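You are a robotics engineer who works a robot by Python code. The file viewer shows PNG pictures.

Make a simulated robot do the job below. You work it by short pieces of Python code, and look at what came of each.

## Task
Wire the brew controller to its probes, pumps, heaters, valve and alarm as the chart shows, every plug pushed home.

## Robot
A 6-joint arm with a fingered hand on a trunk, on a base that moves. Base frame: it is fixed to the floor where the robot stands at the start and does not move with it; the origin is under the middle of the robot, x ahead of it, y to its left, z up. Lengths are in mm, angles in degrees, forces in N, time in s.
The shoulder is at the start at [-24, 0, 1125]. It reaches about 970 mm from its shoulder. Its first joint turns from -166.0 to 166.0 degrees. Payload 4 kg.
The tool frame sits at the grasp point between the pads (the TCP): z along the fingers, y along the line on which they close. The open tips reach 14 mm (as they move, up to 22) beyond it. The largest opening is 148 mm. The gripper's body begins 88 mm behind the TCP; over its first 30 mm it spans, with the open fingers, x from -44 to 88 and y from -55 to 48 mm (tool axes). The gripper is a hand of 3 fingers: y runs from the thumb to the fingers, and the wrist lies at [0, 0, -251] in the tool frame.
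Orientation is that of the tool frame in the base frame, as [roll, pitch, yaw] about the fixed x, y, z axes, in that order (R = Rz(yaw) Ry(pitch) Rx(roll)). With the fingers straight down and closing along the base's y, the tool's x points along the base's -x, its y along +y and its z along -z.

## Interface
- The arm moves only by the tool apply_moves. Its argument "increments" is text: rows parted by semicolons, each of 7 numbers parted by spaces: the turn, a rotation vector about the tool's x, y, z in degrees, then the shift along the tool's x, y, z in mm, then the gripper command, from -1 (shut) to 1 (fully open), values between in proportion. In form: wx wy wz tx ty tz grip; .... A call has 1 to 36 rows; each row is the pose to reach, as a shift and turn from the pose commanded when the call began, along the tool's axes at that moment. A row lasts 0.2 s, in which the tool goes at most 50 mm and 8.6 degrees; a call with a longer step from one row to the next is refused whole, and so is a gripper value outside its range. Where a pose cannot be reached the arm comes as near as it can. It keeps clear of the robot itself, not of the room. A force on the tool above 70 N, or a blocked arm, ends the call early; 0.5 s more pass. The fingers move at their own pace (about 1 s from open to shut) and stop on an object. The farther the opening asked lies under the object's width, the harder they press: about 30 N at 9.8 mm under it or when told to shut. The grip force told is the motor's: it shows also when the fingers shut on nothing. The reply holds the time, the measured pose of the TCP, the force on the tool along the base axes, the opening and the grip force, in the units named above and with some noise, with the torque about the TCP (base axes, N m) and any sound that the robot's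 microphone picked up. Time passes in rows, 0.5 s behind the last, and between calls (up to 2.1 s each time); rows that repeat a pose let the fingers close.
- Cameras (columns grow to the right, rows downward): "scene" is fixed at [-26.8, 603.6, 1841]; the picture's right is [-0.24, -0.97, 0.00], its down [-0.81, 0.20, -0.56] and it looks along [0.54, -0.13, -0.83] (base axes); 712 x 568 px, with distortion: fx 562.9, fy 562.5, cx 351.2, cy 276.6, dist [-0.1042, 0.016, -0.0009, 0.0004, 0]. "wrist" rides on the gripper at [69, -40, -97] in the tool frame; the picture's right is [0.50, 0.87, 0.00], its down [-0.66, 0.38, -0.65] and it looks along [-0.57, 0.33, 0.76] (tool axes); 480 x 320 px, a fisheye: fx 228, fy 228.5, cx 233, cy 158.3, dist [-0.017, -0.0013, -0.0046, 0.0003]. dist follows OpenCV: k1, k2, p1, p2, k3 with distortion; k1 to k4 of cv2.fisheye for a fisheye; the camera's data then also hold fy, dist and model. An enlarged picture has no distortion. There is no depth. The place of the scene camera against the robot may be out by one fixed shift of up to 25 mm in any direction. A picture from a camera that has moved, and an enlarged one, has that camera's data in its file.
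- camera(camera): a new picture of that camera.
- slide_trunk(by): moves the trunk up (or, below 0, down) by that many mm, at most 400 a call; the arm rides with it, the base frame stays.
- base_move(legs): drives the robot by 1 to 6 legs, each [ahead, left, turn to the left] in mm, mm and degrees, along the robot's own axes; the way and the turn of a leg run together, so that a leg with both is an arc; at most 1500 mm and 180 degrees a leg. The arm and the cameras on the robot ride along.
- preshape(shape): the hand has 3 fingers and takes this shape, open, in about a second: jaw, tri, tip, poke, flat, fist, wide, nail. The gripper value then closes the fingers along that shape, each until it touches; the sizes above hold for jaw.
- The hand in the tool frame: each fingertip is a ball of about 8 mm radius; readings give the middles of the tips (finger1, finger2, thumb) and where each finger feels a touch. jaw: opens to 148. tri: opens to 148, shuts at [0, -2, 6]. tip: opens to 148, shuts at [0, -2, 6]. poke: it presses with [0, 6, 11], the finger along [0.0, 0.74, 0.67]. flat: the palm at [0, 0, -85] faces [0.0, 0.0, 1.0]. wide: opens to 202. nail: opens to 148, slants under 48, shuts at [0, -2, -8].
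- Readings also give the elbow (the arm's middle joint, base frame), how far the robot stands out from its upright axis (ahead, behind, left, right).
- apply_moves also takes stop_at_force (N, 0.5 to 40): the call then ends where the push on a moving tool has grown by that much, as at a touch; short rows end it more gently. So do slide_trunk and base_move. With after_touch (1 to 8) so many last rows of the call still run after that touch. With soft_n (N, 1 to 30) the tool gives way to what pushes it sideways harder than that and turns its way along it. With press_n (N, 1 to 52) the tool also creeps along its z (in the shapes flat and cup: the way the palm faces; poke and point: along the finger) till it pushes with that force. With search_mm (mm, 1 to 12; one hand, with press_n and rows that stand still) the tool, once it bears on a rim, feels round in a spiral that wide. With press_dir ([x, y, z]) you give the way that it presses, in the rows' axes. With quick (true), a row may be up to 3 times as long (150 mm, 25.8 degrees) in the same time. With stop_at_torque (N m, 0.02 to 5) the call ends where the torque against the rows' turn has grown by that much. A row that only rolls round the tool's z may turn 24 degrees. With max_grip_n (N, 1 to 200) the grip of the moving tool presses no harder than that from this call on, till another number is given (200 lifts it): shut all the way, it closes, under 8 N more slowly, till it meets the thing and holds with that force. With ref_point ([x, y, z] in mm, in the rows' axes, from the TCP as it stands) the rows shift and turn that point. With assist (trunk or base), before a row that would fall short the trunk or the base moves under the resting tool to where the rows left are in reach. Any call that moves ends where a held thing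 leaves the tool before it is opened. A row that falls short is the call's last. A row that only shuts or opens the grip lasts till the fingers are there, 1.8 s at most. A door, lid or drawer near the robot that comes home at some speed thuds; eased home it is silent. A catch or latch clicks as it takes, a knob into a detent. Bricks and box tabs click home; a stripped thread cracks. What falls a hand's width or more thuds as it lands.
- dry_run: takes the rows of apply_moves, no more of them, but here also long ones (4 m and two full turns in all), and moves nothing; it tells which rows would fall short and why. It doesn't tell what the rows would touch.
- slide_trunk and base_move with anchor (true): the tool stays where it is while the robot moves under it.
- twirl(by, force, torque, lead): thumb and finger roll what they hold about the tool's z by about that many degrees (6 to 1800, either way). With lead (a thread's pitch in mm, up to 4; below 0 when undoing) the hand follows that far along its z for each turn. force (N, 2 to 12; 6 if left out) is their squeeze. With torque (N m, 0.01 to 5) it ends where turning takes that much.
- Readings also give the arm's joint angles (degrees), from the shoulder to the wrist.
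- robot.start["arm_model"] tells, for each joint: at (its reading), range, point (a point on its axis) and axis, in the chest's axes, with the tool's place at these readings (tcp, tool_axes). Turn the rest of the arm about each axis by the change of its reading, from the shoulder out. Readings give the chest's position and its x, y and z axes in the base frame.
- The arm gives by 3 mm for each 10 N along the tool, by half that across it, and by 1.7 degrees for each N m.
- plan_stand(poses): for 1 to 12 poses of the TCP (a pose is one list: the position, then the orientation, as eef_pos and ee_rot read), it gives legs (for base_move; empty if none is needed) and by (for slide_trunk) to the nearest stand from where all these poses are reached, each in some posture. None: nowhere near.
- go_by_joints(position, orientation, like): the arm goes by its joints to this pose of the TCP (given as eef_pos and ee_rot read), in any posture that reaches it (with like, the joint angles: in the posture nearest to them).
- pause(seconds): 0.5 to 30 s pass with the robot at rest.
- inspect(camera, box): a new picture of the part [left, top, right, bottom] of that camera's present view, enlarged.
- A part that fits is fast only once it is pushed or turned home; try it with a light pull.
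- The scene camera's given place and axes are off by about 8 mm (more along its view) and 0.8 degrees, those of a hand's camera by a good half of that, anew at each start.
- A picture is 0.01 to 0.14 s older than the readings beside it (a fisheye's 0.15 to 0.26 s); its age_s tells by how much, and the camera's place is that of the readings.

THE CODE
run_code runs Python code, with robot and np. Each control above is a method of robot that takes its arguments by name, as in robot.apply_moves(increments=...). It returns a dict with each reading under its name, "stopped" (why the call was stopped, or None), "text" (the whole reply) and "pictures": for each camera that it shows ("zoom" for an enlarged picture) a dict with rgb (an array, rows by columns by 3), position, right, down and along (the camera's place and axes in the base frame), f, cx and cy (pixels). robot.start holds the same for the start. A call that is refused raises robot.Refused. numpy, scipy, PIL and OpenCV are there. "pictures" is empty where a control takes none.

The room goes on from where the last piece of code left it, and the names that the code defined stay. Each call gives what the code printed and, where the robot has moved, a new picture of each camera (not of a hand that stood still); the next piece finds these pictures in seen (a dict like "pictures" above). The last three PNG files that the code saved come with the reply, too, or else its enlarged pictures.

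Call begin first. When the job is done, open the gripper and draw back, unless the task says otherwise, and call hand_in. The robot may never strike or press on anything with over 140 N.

Request:
begin()

```text
The code runs in /workdir/runs/start0.
t: 0.0
eef_pos: [329.9, 104.5, 1139.7]
ee_rot: [-180.0, 0.0, -180.0]
ft_force: [-0.1, -0.6, -0.1]
torque: [0.03, -0.05, 0.0]
grip_width: 147.9
grip_force: 0.1
shape: jaw
fingertips: [[70.4, 40.9, 5.8], [-71.2, 40.8, 6.0], [-0.2, -82.0, 6.4]]
joint angles: [-18.3, -7.1, 0.0, 114.5, -2.6, 65.4, -70.8]
elbow: [17.3, -2.0, 1498.4]
trunk travel left (down, up): [-275.0, 42.0]
robot x, y, heading: [-1.2, 4.4, -0.4]
stands out: [412.0, 278.0, 336.0, 260.0]
chest position: [-53.7, -0.4, 1130.1]
chest axes: [[0.9912, 0.0, -0.1322], [0.0, 1.0, 0.0], [0.1322, 0.0, 0.9912]]
at 0 s; pictures: scene, wrist
```

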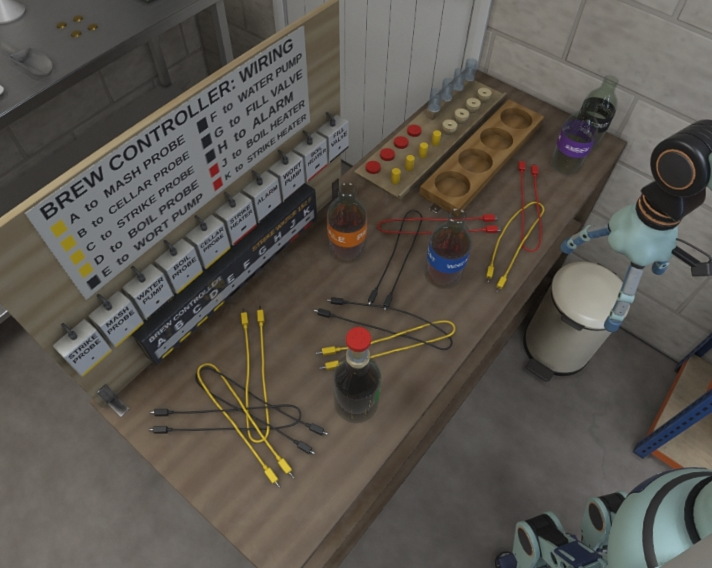

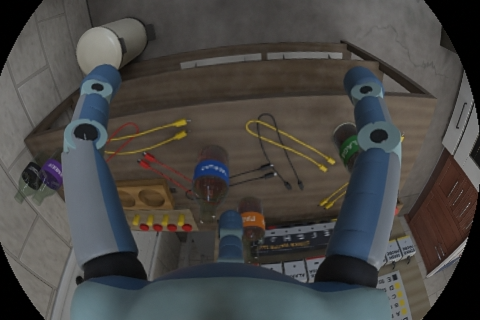

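```python
print(robot.start.keys())
for k,v in robot.start.items():
    if k not in ('pictures','text'): print(k,v)
for k,v in robot.start['pictures'].items():
    print(k,{a:b for a,b in v.items() if a!='rgb'})
r=robot.inspect(camera='scene',box=[10,10,360,330])
r=robot.inspect(camera='scene',box=[40,220,240,400])
r=robot.inspect(camera='scene',box=[180,100,380,280])
print(r['text'])
```

```text
dict_keys(['stopped', 'text', 't', 'eef_pos', 'ee_rot', 'ft_force', 'torque', 'grip_width', 'grip_force', 'shape', 'fingertips', 'joint angles', 'elbow', 'trunk travel left (down, up)', 'robot x, y, heading', 'stands out', 'chest position', 'chest axes', 'pictures', 'arm_model'])
stopped None
t 0.0
eef_pos [329.9, 104.5, 1139.7]
ee_rot [-180.0, 0.0, -180.0]
ft_force [-0.1, -0.6, -0.1]
torque [0.03, -0.05, 0.0]
grip_width 147.9
grip_force 0.1
shape jaw
fingertips [[70.4, 40.9, 5.8], [-71.2, 40.8, 6.0], [-0.2, -82.0, 6.4]]
joint angles [-18.3, -7.1, 0.0, 114.5, -2.6, 65.4, -70.8]
elbow [17.3, -2.0, 1498.4]
trunk travel left (down, up) [-275.0, 42.0]
robot x, y, heading [-1.2, 4.4, -0.4]
stands out [412.0, 278.0, 336.0, 260.0]
chest position [-53.7, -0.4, 1130.1]
chest axes [[0.9912, 0.0, -0.1322], [0.0, 1.0, 0.0], [0.1322, 0.0, 0.9912]]
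arm_model {'at': [-18.26, -7.11, 0.0, 114.52, -2.61, 65.39, -70.8], 'range': [[-164.0, 164.0], [-84.0, 118.0], [0.0, 0.0], [2.0, 147.0], [-164.0, 164.0], [-115.0, 115.0], [-172.0, 172.0]], 'point': [[30.0, 0.0, -167.5], [30.0, 0.0, 0.0], [16.8, -4.4, 111.5], [21.9, -2.7, 376.2], [132.9, 33.9, 379.4], [345.8, 104.2, 309.1], [355.1, 104.2, 239.7]], 'axis': [[0.0, 0.0, -1.0], [-0.3134, 0.9496, 0.0], [0.0, 0.0, 0.0], [-0.3134, 0.9496, 0.0], [0.9061, 0.299, -0.2993], [-0.326, 0.9444, -0.0435], [0.1322, 0.0, -0.9912]], 'slides': [False, False, False, False, False, False, False], 'tcp': [379.0, 104.2, 60.6], 'tool_axes': [[-0.9912, 0.0, -0.1322], [0.0, 1.0, 0.0], [0.1322, 0.0, -0.9912]]}
scene {'position': array([ -26.8,  603.6, 1841. ]), 'right': array([-0.2366, -0.9716,  0.    ]), 'down': array([-0.8051,  0.196 , -0.5598]), 'along': array([ 0.5439, -0.1324, -0.8287]), 'f': 562.9, 'cx': 351.2, 'cy': 276.6, 'fy': 562.5, 'dist': array([-0.1042,  0.016 , -0.0009,  0.0004,  0.    ]), 'model': 'radial', 'age_s': 0.018}
wrist {'position': array([ 261.6,   64.6, 1237.3]), 'right': array([-0.5007,  0.8656, -0.0009]), 'down': array([0.6538, 0.3788, 0.655 ]), 'along': array([ 0.5673,  0.3274, -0.7555]), 'f': 228.0, 'cx': 233.0, 'cy': 158.3, 'fy': 228.5, 'dist': array([-0.017 , -0.0013, -0.0046,  0.0003]), 'model': 'fisheye', 'age_s': 0.236}
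3.11 times; it has an f, cx and cy of its own
at 0 s; pictures: 002_zoom.png, 003_zoom.png, 004_zoom.png
```

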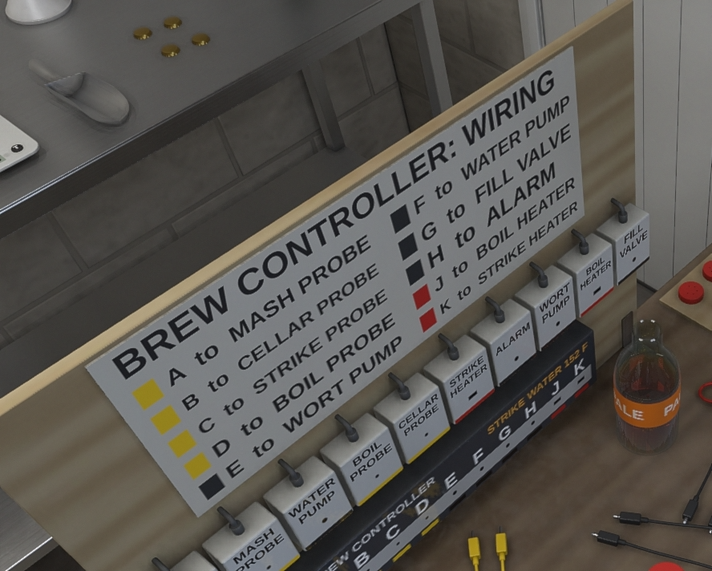

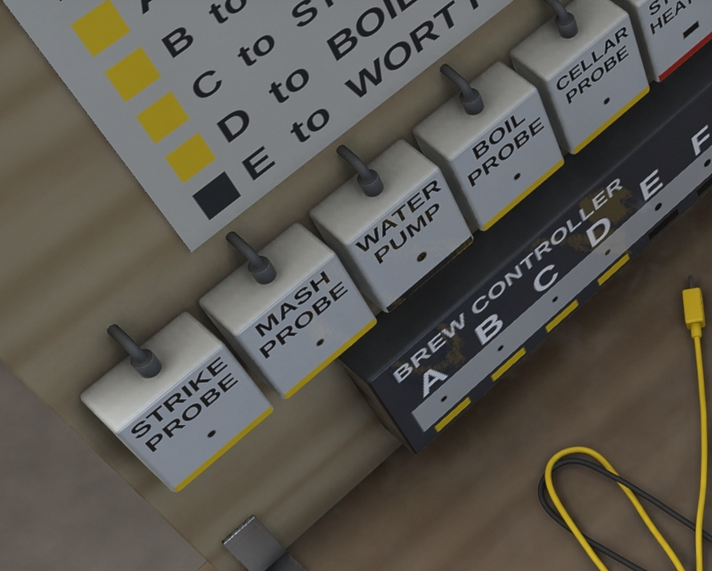

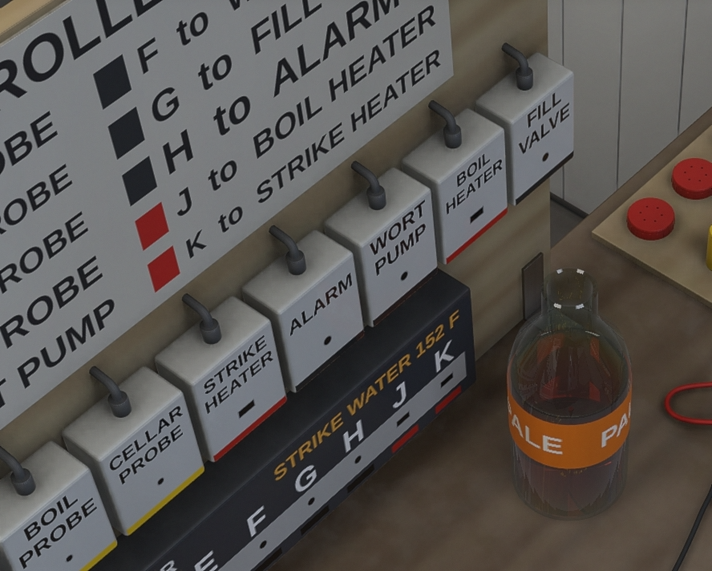

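```python
r=robot.inspect(camera='scene',box=[135,300,365,495])
r=robot.inspect(camera='scene',box=[300,270,470,400])
r=robot.inspect(camera='scene',box=[360,150,560,310])
```

```text
at 0 s; pictures: 005_zoom.png, 006_zoom.png, 007_zoom.png
```

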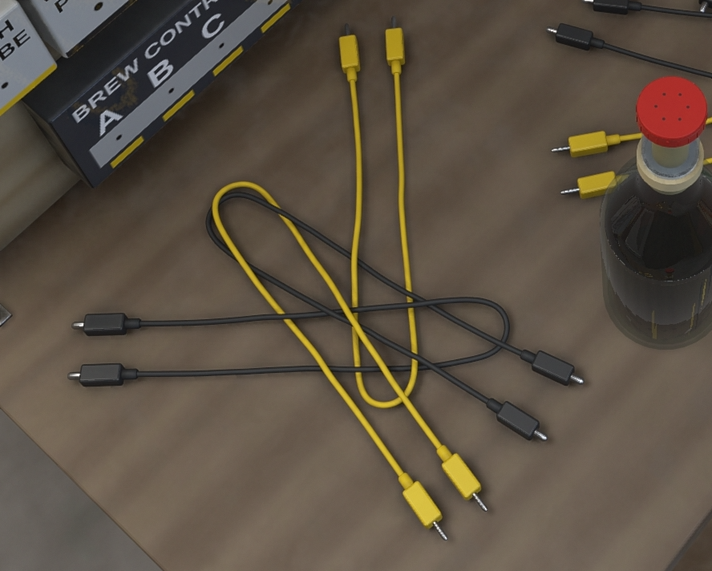

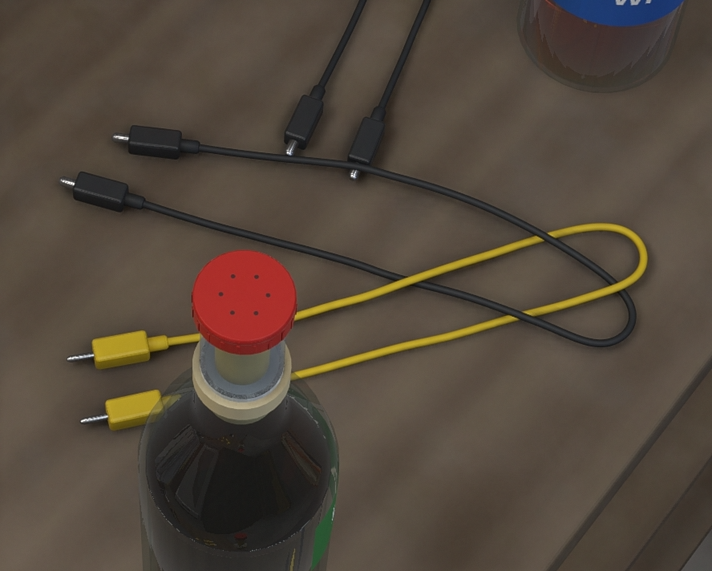

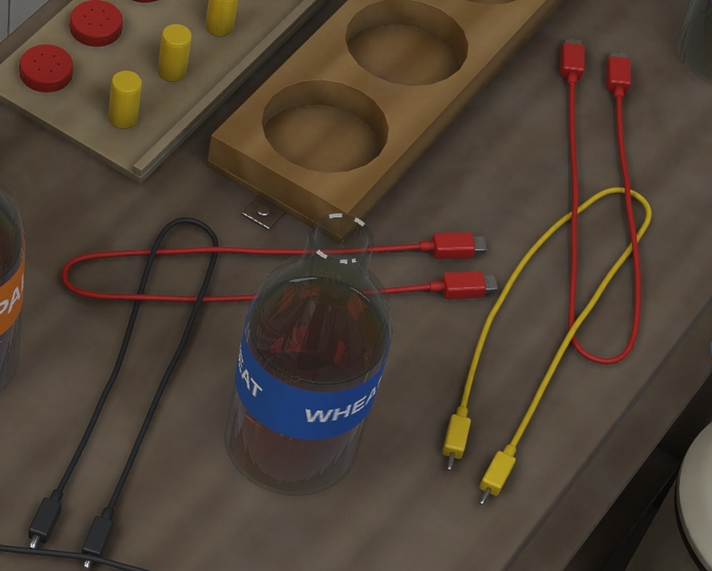

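```python
import time, cv2, datetime
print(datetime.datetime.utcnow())
from scipy.spatial.transform import Rotation as Rot
from PIL import Image
np.set_printoptions(precision=1,suppress=True,linewidth=160)
def rows(L): return '; '.join(' '.join('%.3f'%v for v in r) for r in L)
for sh in ['jaw','tip','nail','tri']:
    r=robot.preshape(shape=sh)
    print(sh, r['fingertips'], r['grip_width'])
    for g in [0,-0.5,-0.7,-0.85,-1]:
        r=robot.apply_moves(increments=rows([[0,0,0,0,0,0,g]]*2))
        print('  ',g,r['grip_width'],r['grip_force'],r['fingertips'],r['t'])
    Image.fromarray(r['pictures']['wrist']['rgb']).resize((960,640)).save(f'{sh}.png') if 'wrist' in r['pictures'] else None
print(r['text'])
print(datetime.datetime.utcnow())
```

```text
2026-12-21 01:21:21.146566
jaw [[70.4, 40.9, 5.8], [-71.2, 40.8, 6.0], [-0.2, -82.0, 6.4]] 147.9
   0 73.1 0.1 [[37.9, 21.6, 6.5], [-38.3, 21.9, 6.0], [-0.4, -44.4, 6.1]] 3.1
   -0.5 36.9 0.2 [[22.3, 12.8, 5.3], [-22.0, 13.5, 5.9], [-0.4, -25.7, 5.6]] 4.7
   -0.7 21.4 0.0 [[13.0, 6.4, 4.2], [-12.8, 8.0, 4.4], [0.2, -17.1, 5.4]] 5.8
   -0.85 9.7 0.1 [[10.3, 5.8, 5.1], [-10.5, 5.3, 5.4], [0.4, -11.9, 5.9]] 7.2
   -1 0.1 30.6 [[4.6, 3.0, 4.9], [-5.4, 3.3, 5.4], [0.3, -5.0, 6.1]] 8.2
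tip [[64.4, 36.7, 9.3], [-64.0, 36.1, 9.4], [-0.1, -76.6, 7.5]] 136.6
   0 73.8 0.0 [[38.3, 22.2, 6.5], [-38.0, 21.5, 5.9], [0.1, -45.0, 5.4]] 11.2
   -0.5 37.6 0.1 [[23.9, 12.7, 5.8], [-23.3, 13.4, 6.3], [0.2, -26.4, 6.3]] 12.6
   -0.7 21.1 0.0 [[15.8, 9.3, 5.5], [-16.1, 8.8, 6.7], [0.0, -19.0, 6.3]] 14.0
   -0.85 10.0 0.0 [[10.5, 4.7, 4.6], [-10.5, 5.2, 4.6], [0.3, -13.0, 5.3]] 15.1
   -1 0.2 29.5 [[4.7, 3.1, 4.8], [-4.9, 3.1, 5.2], [-0.2, -4.2, 4.4]] 16.2
nail [[65.6, 37.5, 9.0], [-67.0, 38.1, 8.3], [-0.4, -78.3, 8.2]] 137.9
   0 72.2 0.1 [[36.7, 21.4, 6.2], [-36.8, 21.8, 5.8], [0.2, -45.7, 5.9]] 19.2
   -0.5 36.8 0.1 [[22.2, 13.0, -8.3], [-22.2, 13.0, -7.9], [-0.6, -27.1, -7.6]] 20.6
   -0.7 22.3 0.1 [[16.0, 8.0, -9.0], [-15.6, 9.4, -9.0], [-0.3, -18.8, -8.2]] 21.8
   -0.85 11.6 0.0 [[12.0, 6.2, -7.9], [-12.3, 5.7, -7.9], [0.1, -12.9, -8.2]] 23.0
   -1 0.1 29.8 [[5.0, 3.2, -9.0], [-4.7, 2.8, -7.5], [0.2, -4.4, -8.9]] 24.3
tri [[67.8, 38.8, 6.8], [-68.1, 38.7, 6.8], [0.4, -75.8, 7.9]] 142.9
   0 73.2 0.0 [[37.8, 22.2, 6.0], [-39.0, 22.4, 6.0], [0.3, -43.3, 5.9]] 27.4
   -0.5 36.7 0.1 [[23.0, 13.3, 5.3], [-21.8, 13.3, 6.0], [0.0, -26.3, 5.9]] 28.9
   -0.7 22.5 0.0 [[16.7, 9.5, 6.5], [-16.9, 8.7, 6.1], [0.2, -18.6, 6.1]] 30.0
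   -0.85 10.3 0.1 [[9.4, 5.9, 5.0], [-10.9, 5.7, 5.2], [0.0, -12.1, 5.6]] 31.1
   -1 0.0 29.8 [[5.3, 3.5, 5.4], [-4.9, 3.5, 5.4], [0.1, -5.3, 6.1]] 32.2
t: 32.2
eef_pos: [329.9, 104.5, 1139.7]
ee_rot: [-180.0, 0.0, -180.0]
ft_force: [-0.9, -0.8, -0.1]
mean force: [0.04, 0.22, 0.08]
torque: [-0.01, -0.01, 0.0]
grip_width: 0.0
grip_force: 29.8
shape: tri
fingertips: [[5.3, 3.5, 5.4], [-4.9, 3.5, 5.4], [0.1, -5.3, 6.1]]
joint angles: [-18.3, -7.1, 0.0, 114.5, -2.6, 65.4, -70.8]
elbow: [17.3, -2.0, 1498.4]
joints allow a turn about the tool's z of: [240.0, -100.0]
trunk travel left (down, up): [-275.0, 42.0]
robot x, y, heading: [-1.2, 4.4, -0.4]
stands out: [381.0, 278.0, 336.0, 260.0]
chest position: [-53.7, -0.4, 1130.1]
chest axes: [[0.9912, 0.0, -0.1322], [0.0, 1.0, 0.0], [0.1322, 0.0, 0.9912]]
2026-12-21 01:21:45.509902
at 32 s; pictures: scene, wrist
```

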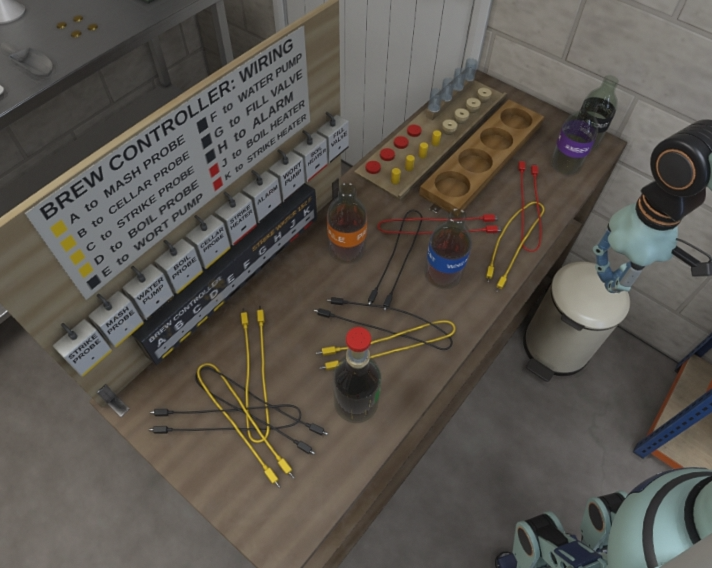

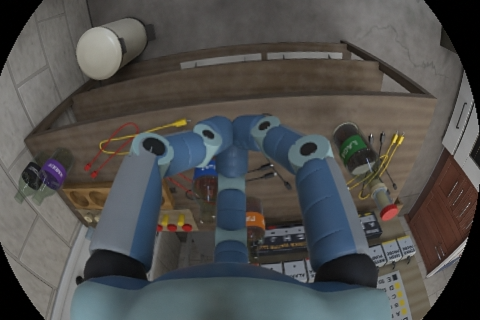

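```python
def Kmat(c): return np.array([[c['f'],0,c['cx']],[0,c.get('fy',c['f']) or c['f'],c['cy']],[0,0,1.]])
def camR(c):
    M=np.array([c['right'],c['down'],c['along']],float).T
    U,S,Vt=np.linalg.svd(M); return U@Vt
def undist(c,uv):
    uv=np.array(uv,float).reshape(-1,1,2); K=Kmat(c)
    m=c.get('model')
    if m=='fisheye':
        p=(uv.reshape(-1,2)-[K[0,2],K[1,2]])/[K[0,0],K[1,1]]
        td=np.linalg.norm(p,axis=1)+1e-12; k=c['dist']; th=td.copy()
        for _ in range(10): th=td/(1+k[0]*th**2+k[1]*th**4+k[2]*th**6+k[3]*th**8)
        return np.c_[p/td[:,None]*np.sin(th)[:,None],np.cos(th)]
    elif m=='radial': p=cv2.undistortPoints(uv,K,np.array(c['dist'],float)).reshape(-1,2)
    else: p=(uv.reshape(-1,2)-[K[0,2],K[1,2]])/[K[0,0],K[1,1]]
    d=np.c_[p,np.ones(len(p))]; return d/np.linalg.norm(d,axis=1)[:,None]
def ray(c,uv):
    return np.array(c['position'],float),(camR(c)@undist(c,uv).T).T.squeeze()
def proj(c,P):
    P=np.array(P,float).reshape(-1,3); q=(P-c['position'])@camR(c); K=Kmat(c); m=c.get('model')
    if m=='fisheye':
        r=np.linalg.norm(q[:,:2],axis=1)+1e-12; th=np.arctan2(r,q[:,2]); k=c['dist']
        td=th*(1+k[0]*th**2+k[1]*th**4+k[2]*th**6+k[3]*th**8); p=q[:,:2]/r[:,None]*td[:,None]
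        return (p*[K[0,0],K[1,1]]+[K[0,2],K[1,2]]).squeeze()
    elif m=='radial':
        return cv2.projectPoints(q,np.zeros(3),np.zeros(3),K,np.array(c['dist'],float))[0].reshape(-1,2).squeeze()
    return (q[:,:2]/q[:,2:]*[K[0,0],K[1,1]]+[K[0,2],K[1,2]]).squeeze()
def tri(rays):
    A=np.zeros((3,3));b=np.zeros(3)
    for o,d in rays:
        M=np.eye(3)-np.outer(d,d);A+=M;b+=M@o
    P=np.linalg.solve(A,b)
    return P,[round(float(np.linalg.norm(np.cross(P-o,d))),2) for o,d in rays]
def onz(c,uv,z):
    o,d=ray(c,uv); return o+d*((z-o[2])/d[...,2])[...,None] if d.ndim>1 else o+d*(z-o[2])/d[2]
S0=robot.start['pictures']['scene'];W0=robot.start['pictures']['wrist']
for a,b in [((490,272),(180,136)),((503,282),(181,123)),((324,312),(299,184)),((336,301),(287,185)),((488,217),(142,163)),((358,338),(390,210))]:
    print(tri([ray(S0,a),ray(W0,b)]))
r=robot.inspect(camera='wrist',box=[200,180,440,320])
print({a:b for a,b in r['pictures']['zoom'].items() if a!='rgb'}, r['pictures']['zoom']['rgb'].shape)
r=robot.inspect(camera='scene',box=[570,110,712,330])
```

```text
(array([617.2, 113.1, 764.9]), [1.57, 1.57])
(array([575.9,  99.2, 773.8]), [0.83, 0.83])
(array([609.4, 511.5, 755.3]), [1.76, 1.76])
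(array([631.8, 478.8, 755.2]), [2.24, 2.24])
(array([790.9,  44.4, 742.4]), [0.57, 0.57])
(array([ 382.3,  492. , 1030.1]), [3.29, 3.29])
{'position': array([ 261.6,   64.6, 1237.3]), 'right': array([-0.5,  0.9, -0. ]), 'down': array([0.7, 0.4, 0.7]), 'along': array([ 0.6,  0.3, -0.8]), 'f': 206.6, 'cx': 36.8, 'cy': 36.8, 'age_s': 0.242} (480, 480, 3)
at 32 s; pictures: 033_zoom.png, 034_zoom.png
```

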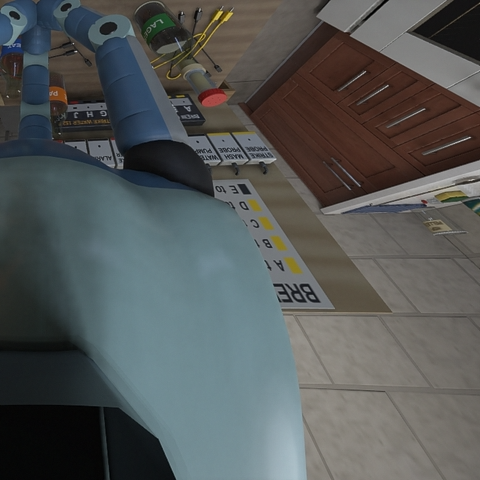

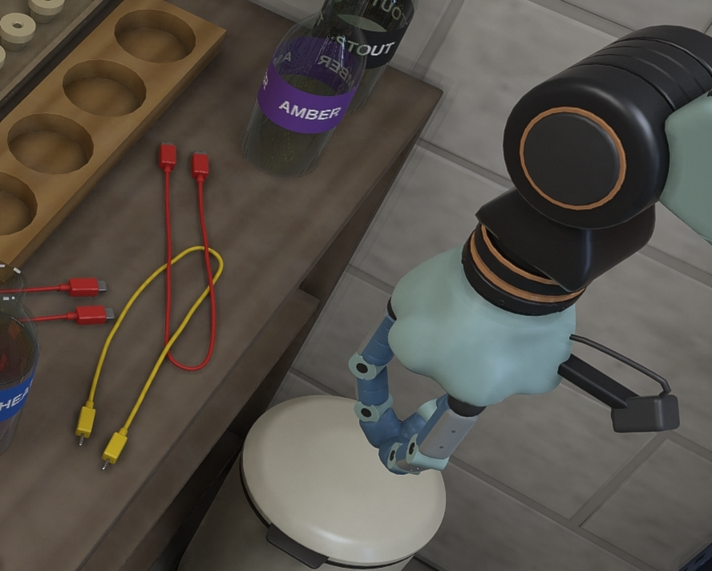

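```python
def topview(c,z,x0,x1,y0,y1,s=1.0,grid=100):
    # image up = +x, image left = +y
    H=int((x1-x0)*s);W=int((y1-y0)*s)
    X,Y=np.meshgrid(x1-np.arange(H)/s,y1-np.arange(W)/s,indexing='ij')
    P=np.c_[X.ravel(),Y.ravel(),np.full(X.size,z)]
    uv=proj(c,P).reshape(H,W,2).astype(np.float32)
    im=cv2.remap(np.ascontiguousarray(c['rgb']),uv[...,0],uv[...,1],cv2.INTER_CUBIC)
    if grid:
        for x in range(int(np.ceil(x0/grid)*grid),int(x1),grid):
            v=int((x1-x)*s); cv2.line(im,(0,v),(W,v),(0,255,255),1); cv2.putText(im,str(x),(2,v-2),0,0.4,(0,255,255),1)
        for y in range(int(np.ceil(y0/grid)*grid),int(y1),grid):
            u=int((y1-y)*s); cv2.line(im,(u,0),(u,H),(0,255,255),1); cv2.putText(im,str(y),(u+2,12),0,0.4,(0,255,255),1)
    return im
def save(im,n): Image.fromarray(im).save(n+'.png')
save(topview(S0,750,250,1250,-450,1050,0.9),'top')
for n,uv in dict(ctrlL=(154,364),ctrlR=(316,213),tabfrontL=(299,566),tabfrontR=(627,140),bot_lager=(357,402),bot_wheat=(446,272),bot_pale=(347,246)).items(): print(n,onz(S0,uv,750))
```

```text
ctrlL [569.1 894.5 750. ]
ctrlR [899.7 469.9 750. ]
tabfrontL [108.2 666.2 750. ]
tabfrontR [ 964.8 -461.9  750. ]
bot_lager [385.9 491.  750. ]
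bot_wheat [649.1 208.9 750. ]
bot_pale [778.9 417.9 750. ]
at 32 s; pictures: top.png
```

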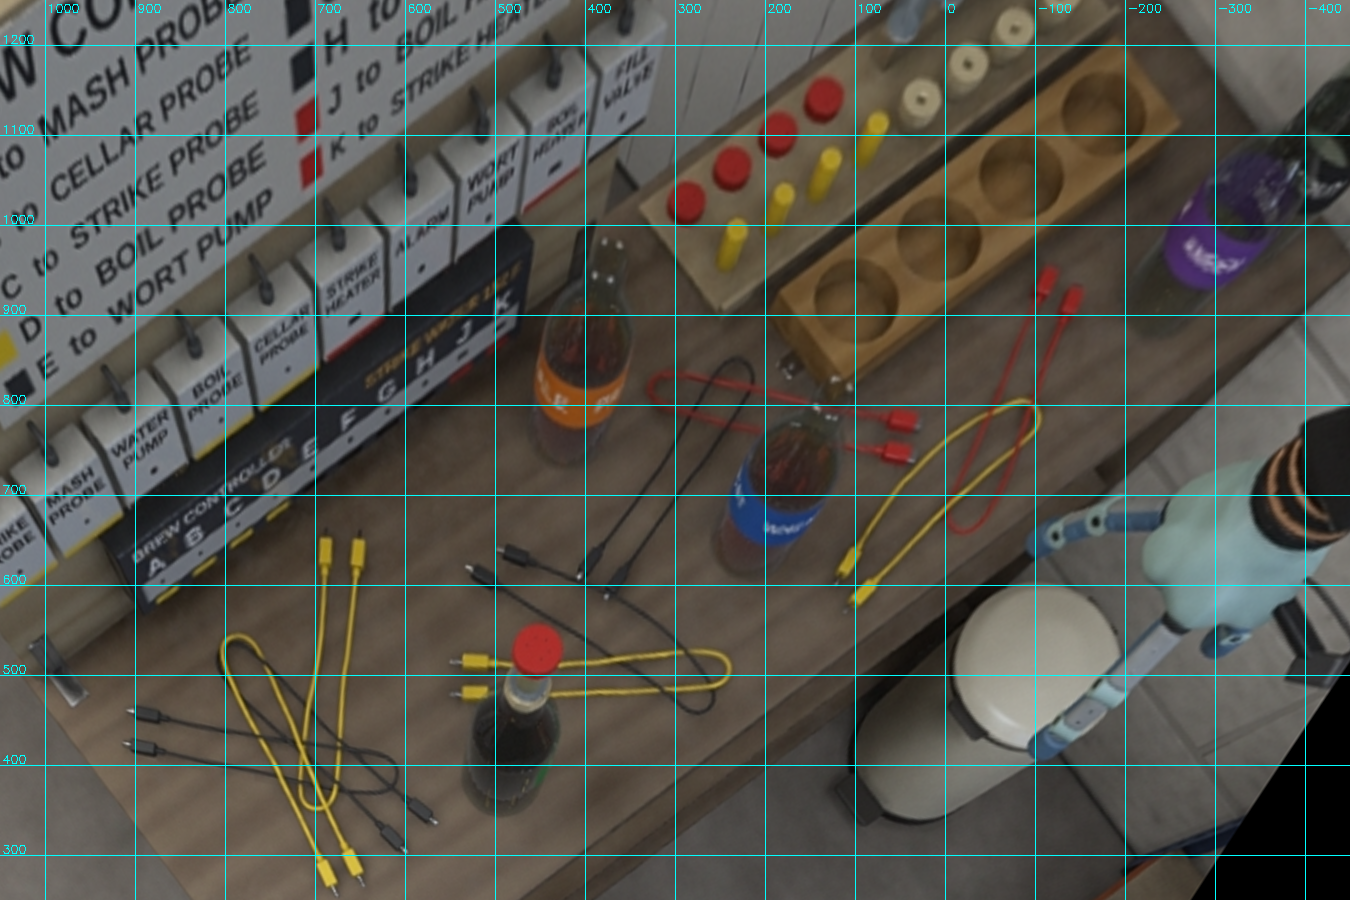

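```python
TH=np.radians(37.2)
RT=Rot.from_euler('z',TH).as_matrix()   # table frame (u,v,z) -> base
def T2B(p): return np.array(p,float)@RT.T
def B2T(p): return np.array(p,float)@RT
ST={'last':r,'grip':1.0}
def upd(r):
    if 'eef_pos' in r: ST['last']=r
    return r
def pose(r=None):
    r=r or ST['last']; return np.array(r['eef_pos'],float),Rot.from_euler('xyz',r['ee_rot'],degrees=True).as_matrix()
def brief(r=None):
    r=r or ST['last']; p,R=pose(r)
    print('t',r['t'],'T-pos',B2T(p),'F',B2T(r.get('mean force',r['ft_force'])),'w',r['grip_width'],'gf',r['grip_force'],'stop',r['stopped'],'J',r['joint angles'])
r=upd(robot.preshape(shape='nail'))
r=upd(robot.base_move(legs=[[0,0,37.2]]))
print(r['text'])
```

```text
t: 35.2
eef_pos: [199.9, 281.6, 1138.9]
ee_rot: [-179.9, 0.0, -142.8]
ft_force: [-0.4, 0.5, 0.3]
torque: [-0.01, 0.02, 0.01]
grip_width: 147.5
grip_force: 0.0
shape: nail
fingertips: [[71.8, 41.2, 6.3], [-71.8, 40.6, 6.5], [0.5, -82.0, 5.6]]
joint angles: [-18.3, -7.1, 0.0, 114.5, -2.7, 65.4, -70.7]
elbow: [11.7, 9.3, 1497.7]
trunk travel left (down, up): [-275.0, 42.0]
robot x, y, heading: [1.1, 0.2, 37.0]
stands out: [412.0, 278.0, 336.0, 260.0]
chest position: [-43.1, -33.2, 1129.7]
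chest axes: [[0.791, 0.5974, -0.1321], [-0.6027, 0.798, 0.0002], [0.1055, 0.0795, 0.9912]]
at 35 s; pictures: scene, wrist
```

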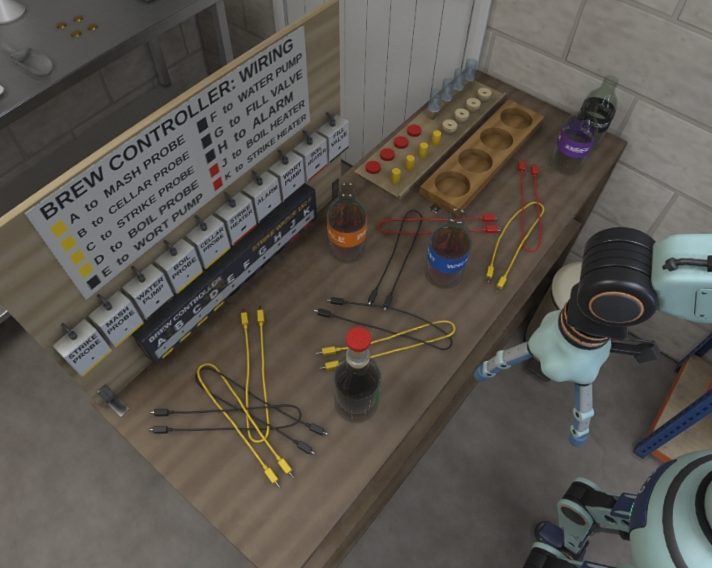

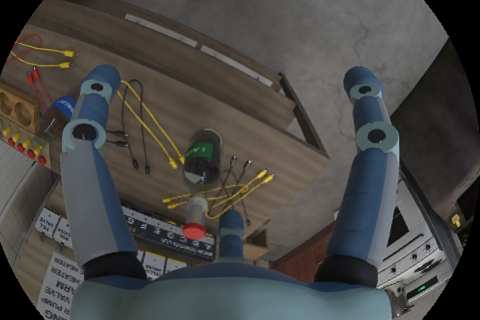

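```python
def poseT(r=None):
    p,R=pose(r); return B2T(p),RT.T@R
def g_of(w): return float(np.clip(2*w/148-1,-1,1))
def mkrows(targets,grip=None,step=30,astep=6,hold=0,start=None):
    # targets: list of (p,R) in table frame
    p0,R0=start or poseT(); L=[]; pa,Ra=p0,R0
    g=ST['grip'] if grip is None else grip
    for p,R in targets:
        p=np.array(p,float); R=Ra if R is None else R
        rv=Rot.from_matrix(Ra.T@R).as_rotvec()
        n=max(1,int(np.ceil(max(np.linalg.norm(p-pa)/step,np.degrees(np.linalg.norm(rv))/astep))))
        for i in range(1,n+1):
            pi=pa+(p-pa)*i/n; Ri=Ra@Rot.from_rotvec(rv*i/n).as_matrix()
            L.append((pi,Ri))
        pa,Ra=p,R
    L+= [L[-1]]*hold
    return L,g
def relrows(L,g,start=None):
    p0,R0=start or poseT()
    return rows([list(Rot.from_matrix(R0.T@R).as_rotvec(degrees=True))+list(R0.T@(p-p0))+[g] for p,R in L])
def path(targets,grip=None,step=30,astep=6,hold=1,check=True,**kw):
    L,g=mkrows(targets,grip,step,astep,hold); ST['grip']=g
    while L:
        # keep each call's total turn under 170 deg
        n=min(len(L),26); ch,L=L[:n],L[n:]
        r=upd(robot.apply_moves(increments=relrows(ch,g),**kw))
        if r['stopped']: print('STOPPED:',r['stopped']); break
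        if check and np.linalg.norm(poseT()[0]-ch[-1][0])>8 and 'press_n' not in kw:
            print('SHORT by',poseT()[0]-ch[-1][0]); break
    return r
def goto(p,R=None,grip=None,**kw): return path([(p,R)],grip,**kw)
def dry(targets,step=200,astep=40):
    L,g=mkrows(targets,None,step,astep)
    return robot.dry_run(increments=relrows(L,g))['text']
def Rdown(yaw): # tool z down, tool y at angle yaw (deg) in table frame
    y=np.array([np.cos(np.radians(yaw)),np.sin(np.radians(yaw)),0]); z=np.array([0,0,-1.]); return np.c_[np.cross(y,z),y,z]
def setgrip(w,n=2,**kw):
    g=g_of(w); ST['grip']=g
    return upd(robot.apply_moves(increments=rows([[0,0,0,0,0,0,g]]*n),**kw))
def camT(c):
    c=dict(c)
    for k in ('position','right','down','along'): c[k]=B2T(c[k])
    return c
def zoomS(P,half=60):
    uv=proj(camT(S0),P); h=half*568/712
    b=[uv[0]-half,uv[1]-h,uv[0]+half,uv[1]+h]
    dx=max(0,-b[0])-max(0,b[2]-712); dy=max(0,-b[1])-max(0,b[3]-568)
    b=[int(round(b[0]+dx)),int(round(b[1]+dy)),int(round(b[2]+dx)),int(round(b[3]+dy))]
    return camT(robot.inspect(camera='scene',box=b)['pictures']['zoom'])
print(poseT())
ims=[]
setgrip(20); z=zoomS(poseT()[0]+[0,0,50],90); ims.append(z['rgb'])
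upd(robot.preshape(shape='tip')); setgrip(20); z=zoomS(poseT()[0]+[0,0,50],90); ims.append(z['rgb'])
save(np.hstack(ims),'a')
p,R=poseT()
print(dry([(p+[-100,0,0],R)]))
r=goto(p+[-80,0,0]); print(r['text'])
```

```text
(array([ 329.5,  103.4, 1138.9]), array([[-1.,  0., -0.],
       [ 0.,  1., -0.],
       [ 0., -0., -1.]]))
every row is in reach
fingertips at the last pose, as now bent (base frame): [[107.0, 220.0, 1134.0], [126.0, 234.0, 1134.0], [130.0, 209.0, 1134.0]]
t: 43.3
eef_pos: [136.1, 233.8, 1140.6]
ee_rot: [180.0, 0.0, -142.8]
ft_force: [0.3, -0.5, -0.2]
torque: [0.02, 0.01, 0.02]
grip_width: 20.0
grip_force: 0.1
shape: tip
fingertips: [[16.0, 8.2, 6.5], [-15.4, 8.8, 5.9], [-0.3, -17.4, 6.2]]
joint angles: [-23.8, -18.4, 0.0, 125.9, -3.4, 65.6, -65.0]
elbow: [-19.3, -57.7, 1501.0]
joints allow a turn about the tool's z of: [230.0, -100.0]
trunk travel left (down, up): [-275.0, 42.0]
robot x, y, heading: [1.1, 0.2, 37.0]
stands out: [307.0, 278.0, 336.0, 260.0]
chest position: [-43.2, -32.1, 1129.8]
chest axes: [[0.7909, 0.5975, -0.1326], [-0.6028, 0.7979, -0.0001], [0.1057, 0.08, 0.9912]]
at 43 s; pictures: scene, wrist, a.png
```

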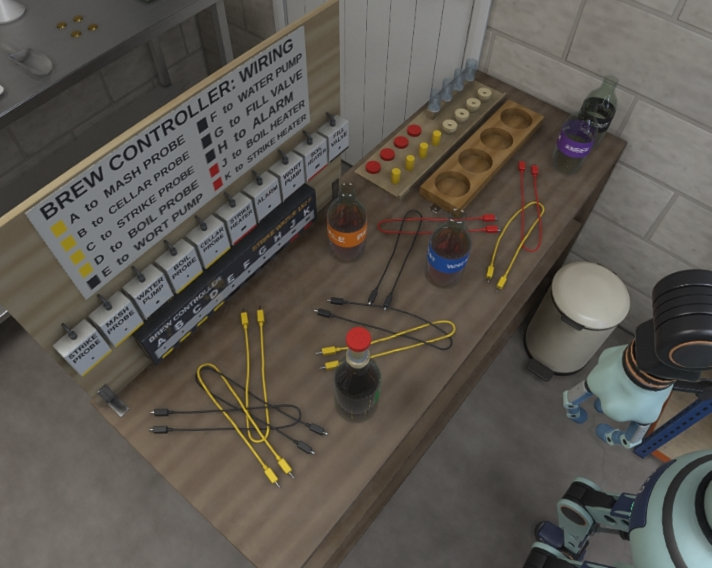

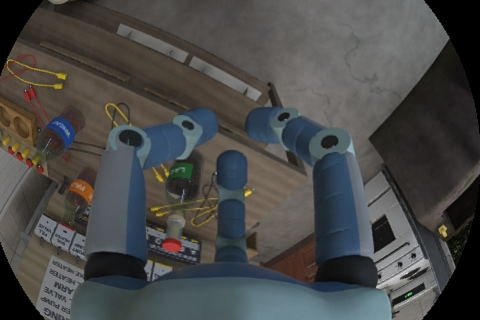

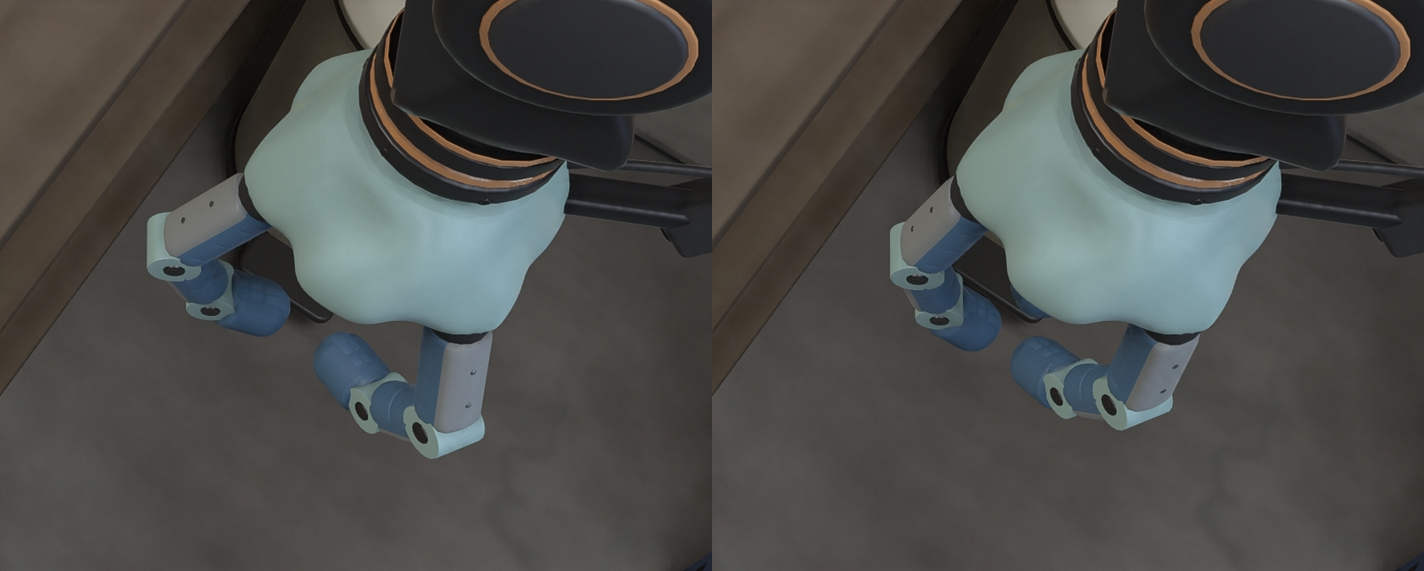

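```python
r=upd(robot.base_move(legs=[[160,40,0]])); print(r['stopped'],r['robot x, y, heading'])
def Rtilt(yaw,tilt,about=0):
    # tool down with y at yaw, then fingers swung forward (toward direction 'about') by tilt
    ax=np.array([np.sin(np.radians(about)),-np.cos(np.radians(about)),0])
    return Rot.from_rotvec(ax*np.radians(tilt)).as_matrix()@Rdown(yaw)
upd(robot.preshape(shape='jaw')); ST['grip']=1
tg=[(np.array([800,60,1100]),Rtilt(60,25))]
print(Rtilt(60,25)[:,2], dry(tg))
r=path(tg); brief()
```

```text
None [102.7, 126.9, 37.5]
[ 0.4  0.  -0.9] every row is in reach
fingertips at the last pose, as now bent (base frame): [[532.0, 566.0, 1077.0], [662.0, 578.0, 1128.0], [616.0, 453.0, 1077.0]]
t 49.5 T-pos [ 799.    60.7 1100.3] F [0.7 0.6 0. ] w 148.0 gf 0.0 stop None J [-2.3, 23.2, 0.0, 82.2, -2.0, 41.9, -56.5]
at 49 s; pictures: scene, wrist
```

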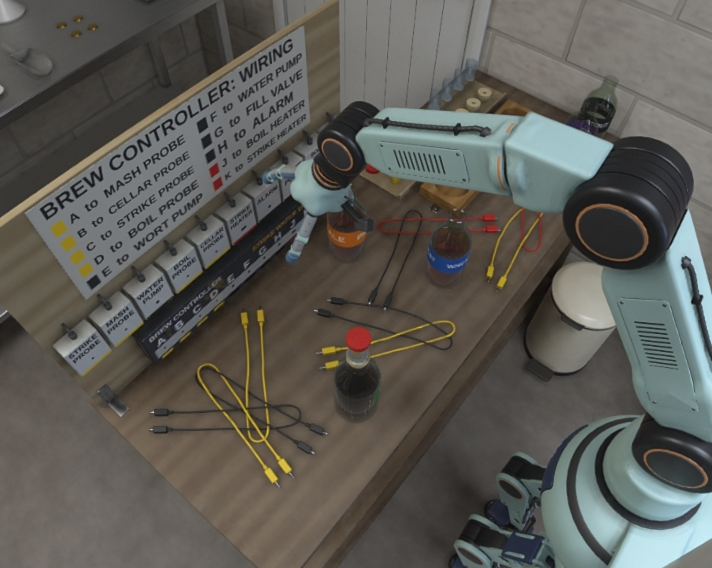

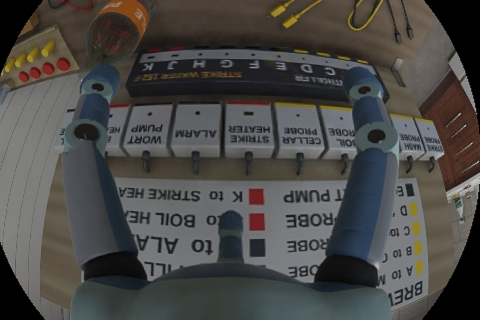

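```python
def wcam():
    r=robot.camera(camera='wrist'); 
    c=camT(r['pictures']['wrist']); c['tool']=poseT(); return c
def zoomWbox(b):
    r=robot.inspect(camera='wrist',box=[int(round(x)) for x in b]); c=camT(r['pictures']['zoom']); c['tool']=poseT(); return c
VIEWS=[]
def grab():
    upd(robot.pause(seconds=0.6))
    c=wcam(); z=zoomWbox([113,10,353,210]); VIEWS.append((c,z)); return c,z
grab()
for p,yaw,tilt,ab in [([800,300,1100],60,25,0),([780,330,1100],100,20,0),([760,250,1110],30,15,0),([800,100,1080],60,0,0),([760,-100,1090],90,10,0),([780,-150,1080],60,30,0),([760,-100,1100],20,25,0),([700,60,1150],60,10,0),([790,100,1060],60,40,0)]:
    r=path([(np.array(p),Rtilt(yaw,tilt,ab))]); brief(); grab()
print(VIEWS[0][1]['rgb'].shape,VIEWS[0][1]['f'])
save(np.vstack([np.hstack([cv2.resize(v[1]['rgb'],(400,400)) for v in VIEWS[i*5:i*5+5]]) for i in range(2)]),'a')
```

```text
t 52.2 T-pos [ 801.4  297.8 1099.6] F [ 0.8 -0.1  0.1] w 148.0 gf 0.1 stop None J [-26.0, 34.1, 0.0, 64.5, -17.2, 53.0, -26.8]
t 54.7 T-pos [ 779.9  330.9 1100.5] F [0.3 0.3 0.3] w 148.0 gf 0.2 stop None J [-29.0, 36.4, 0.0, 59.3, -14.9, 60.6, -66.4]
t 58.1 T-pos [ 760.8  247.7 1110.1] F [ 0.9 -0.7  0.2] w 148.0 gf 0.0 stop None J [-21.7, 29.3, 0.0, 68.4, -9.3, 61.3, -5.3]
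t 60.5 T-pos [ 798.8  102.9 1079.4] F [ 0.3 -0.1  0.5] w 148.0 gf 0.0 stop None J [-5.6, 44.4, 0.0, 43.7, -0.8, 84.4, -54.3]
t 63.1 T-pos [ 762.7  -99.1 1092.2] F [ 0.4 -0.5 -0.2] w 148.0 gf 0.1 stop None J [14.3, 29.8, 0.0, 69.4, 4.6, 63.7, -105.7]
t 65.4 T-pos [ 777.7 -152.6 1077.3] F [-0.6  0.6  0. ] w 148.0 gf 0.1 stop None J [21.4, 24.7, 0.0, 86.1, 22.2, 35.9, -95.5]
t 67.8 T-pos [ 758.5  -98.2 1101. ] F [-0.6 -0.8  0. ] w 148.0 gf 0.0 stop None J [16.0, 20.1, 0.0, 87.7, 13.0, 41.2, -43.4]
t 70.6 T-pos [ 700.8   59.7 1150.6] F [-0.2  0.1 -0.6] w 148.0 gf 0.1 stop None J [-2.2, 14.9, 0.0, 83.5, -0.4, 63.7, -57.6]
t 72.7 T-pos [ 790.9  101.1 1059.1] F [ 0.1 -0.3  0.8] w 148.0 gf 0.0 stop None J [-7.5, 19.9, 0.0, 101.8, -28.0, 12.4, -27.4]
(480, 480, 3) 336.1
at 73 s; pictures: scene, wrist, a.png
```

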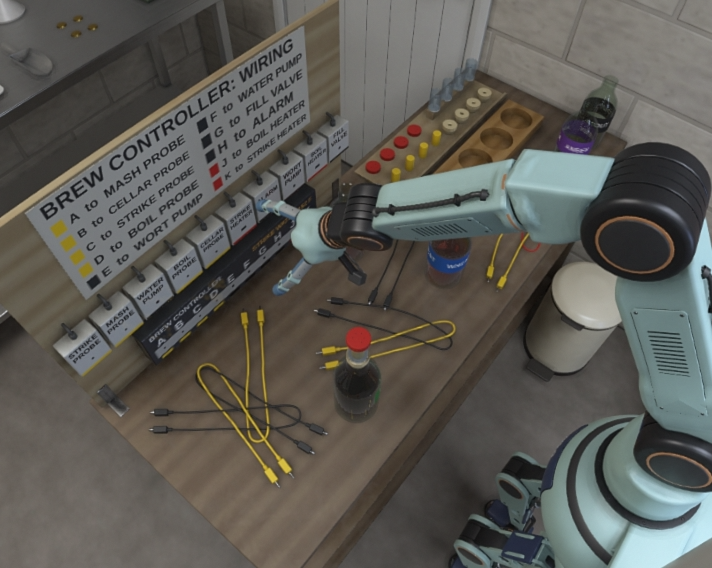

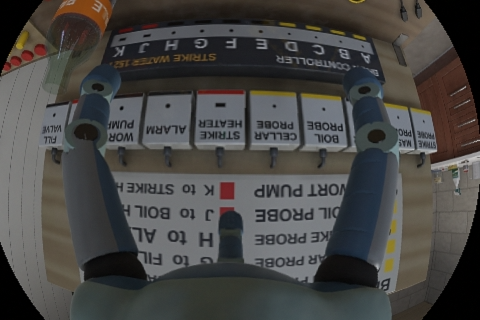

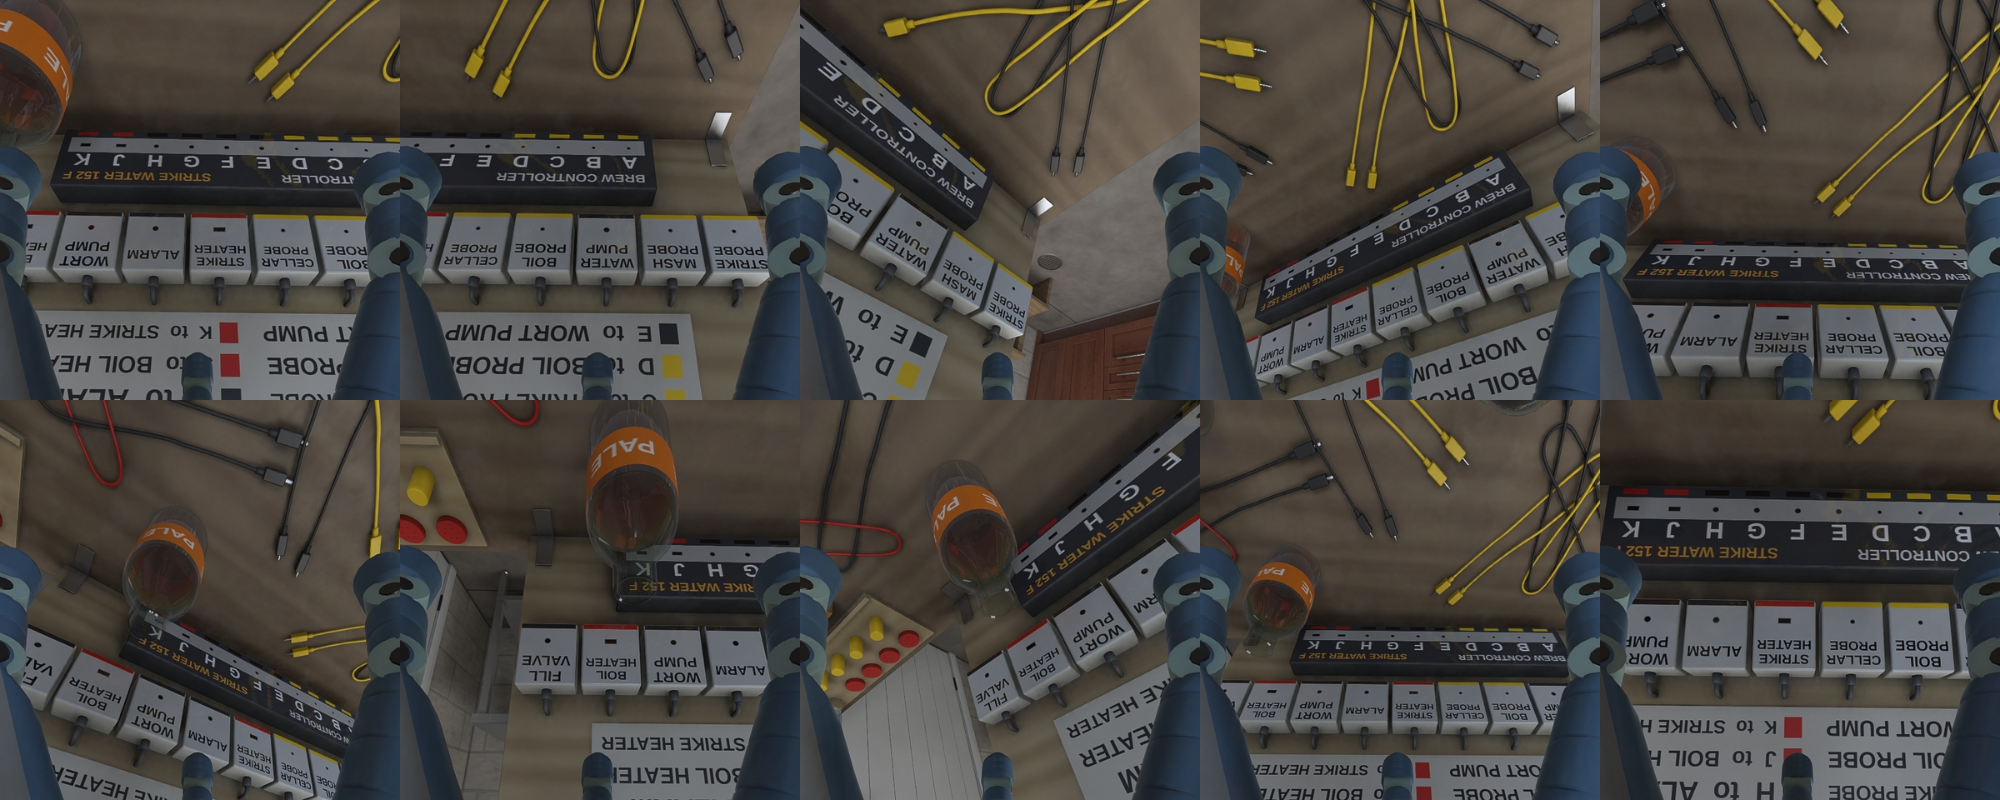

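```python
def tr(obs): return tri([ray(VIEWS[i][1],np.array(uv)*1.2) for i,uv in obs])
print('alarm',tr([(0,(156,229)),(9,(108,219)),(6,(336,243))]))
print('wort',tr([(0,(94,229)),(9,(38,219)),(6,(273,242))]))
print('boilprobe',tr([(0,(341,231)),(9,(316,223)),(1,(140,230))]))
print('H',tr([(0,(155,146)),(9,(112,111)),(6,(318,146))]))
print('D',tr([(0,(296,148)),(9,(272,113)),(1,(123,149))]))
print('A',tr([(9,(385,114)),(1,(227,149))]))
for v in VIEWS[:3]:
    c=v[0]; p,R=c['tool']; print(R.T@(c['position']-p), (R.T@camR(c)).T.round(4).tolist())
```

```text
alarm (array([949. ,   6.9, 966.2]), [4.18, 3.71, 0.84])
wort (array([949.3, -65.4, 965.5]), [5.9, 5.02, 1.15])
boilprobe (array([959.5, 226.7, 962.5]), [1.35, 2.8, 2.4])
H (array([945.1,   1.3, 835.4]), [2.78, 3.62, 6.36])
D (array([963.2, 189.9, 823.7]), [3.14, 5.11, 2.12])
A (array([980.8, 335.3, 807.8]), [4.81, 4.81])
[ 67.8 -38.5 -97.3] [[0.498, 0.8672, 0.0021], [-0.6559, 0.3782, -0.6533], [-0.5673, 0.324, 0.7571]]
[ 67.7 -40.2 -98.1] [[0.5027, 0.8645, -0.001], [-0.6538, 0.3794, -0.6547], [-0.5655, 0.3298, 0.7559]]
[ 69.3 -39.7 -97.6] [[0.499, 0.8666, 0.0003], [-0.6547, 0.3772, -0.655], [-0.5677, 0.3267, 0.7556]]
at 73 s; pictures: none, as the robot has not moved
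```

```python
np.set_printoptions(precision=2,suppress=True,linewidth=160)
for i in range(4):
    r=upd(robot.pause(seconds=0.5)); print(r['eef_pos'],r['ee_rot'],r['joint angles'],r['robot x, y, heading'],r['chest position'])
    r2=robot.camera(camera='wrist'); c=r2['pictures']['wrist']; print('   ',c['position'],c['along'].tolist(),r2.keys() if i==0 else '',r2.get('eef_pos'))
print({k:v for k,v in VIEWS[0][1].items() if k!='rgb'})
save(np.hstack([cv2.resize(VIEWS[i][1]['rgb'],(960,960),interpolation=cv2.INTER_CUBIC) for i in (0,6)]),'a')
```

```text
[569.0, 558.8, 1059.1] [157.4, 33.9, 180.0] [-7.5, 19.9, 0.0, 101.8, -28.0, 12.4, -27.3] [103.0, 127.3, 37.5] [60.0, 94.7, 1128.4]
    [ 471.8  484.9 1083.3] [0.7884, 0.5941, -0.1594] dict_keys(['stopped', 'text', 'taken', 'pictures']) None
[569.0, 558.8, 1059.1] [157.4, 33.9, 180.0] [-7.5, 19.9, 0.0, 101.8, -28.0, 12.4, -27.3] [103.0, 127.3, 37.5] [60.0, 94.7, 1128.4]
    [ 471.8  484.9 1083.3] [0.7884, 0.5941, -0.1594]  None
[569.1, 558.8, 1059.1] [157.4, 33.9, 180.0] [-7.5, 19.9, 0.0, 101.8, -28.0, 12.4, -27.3] [103.0, 127.3, 37.5] [60.0, 94.7, 1128.4]
    [ 471.8  484.9 1083.3] [0.7884, 0.5941, -0.1594]  None
[569.1, 558.7, 1059.1] [157.4, 33.9, 180.0] [-7.5, 19.9, 0.0, 101.8, -28.0, 12.4, -27.3] [103.0, 127.3, 37.5] [60.0, 94.7, 1128.4]
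    [ 471.8  484.9 1083.3] [0.7884, 0.5941, -0.1593]  None
{'position': array([ 687.2 ,   61.16, 1155.1 ]), 'right': array([ 0.,  1., -0.]), 'down': array([0.41, 0.  , 0.91]), 'along': array([ 0.91, -0.  , -0.41]), 'f': 336.1, 'cx': 239.8, 'cy': 344.6, 'age_s': 0.239, 'tool': (array([ 799.24,   60.74, 1100.3 ]), array([[-0.78,  0.45,  0.43],
       [ 0.5 ,  0.87, -0.  ],
       [-0.37,  0.21, -0.9 ]]))}
at 75 s; pictures: scene, wrist, a.png
```

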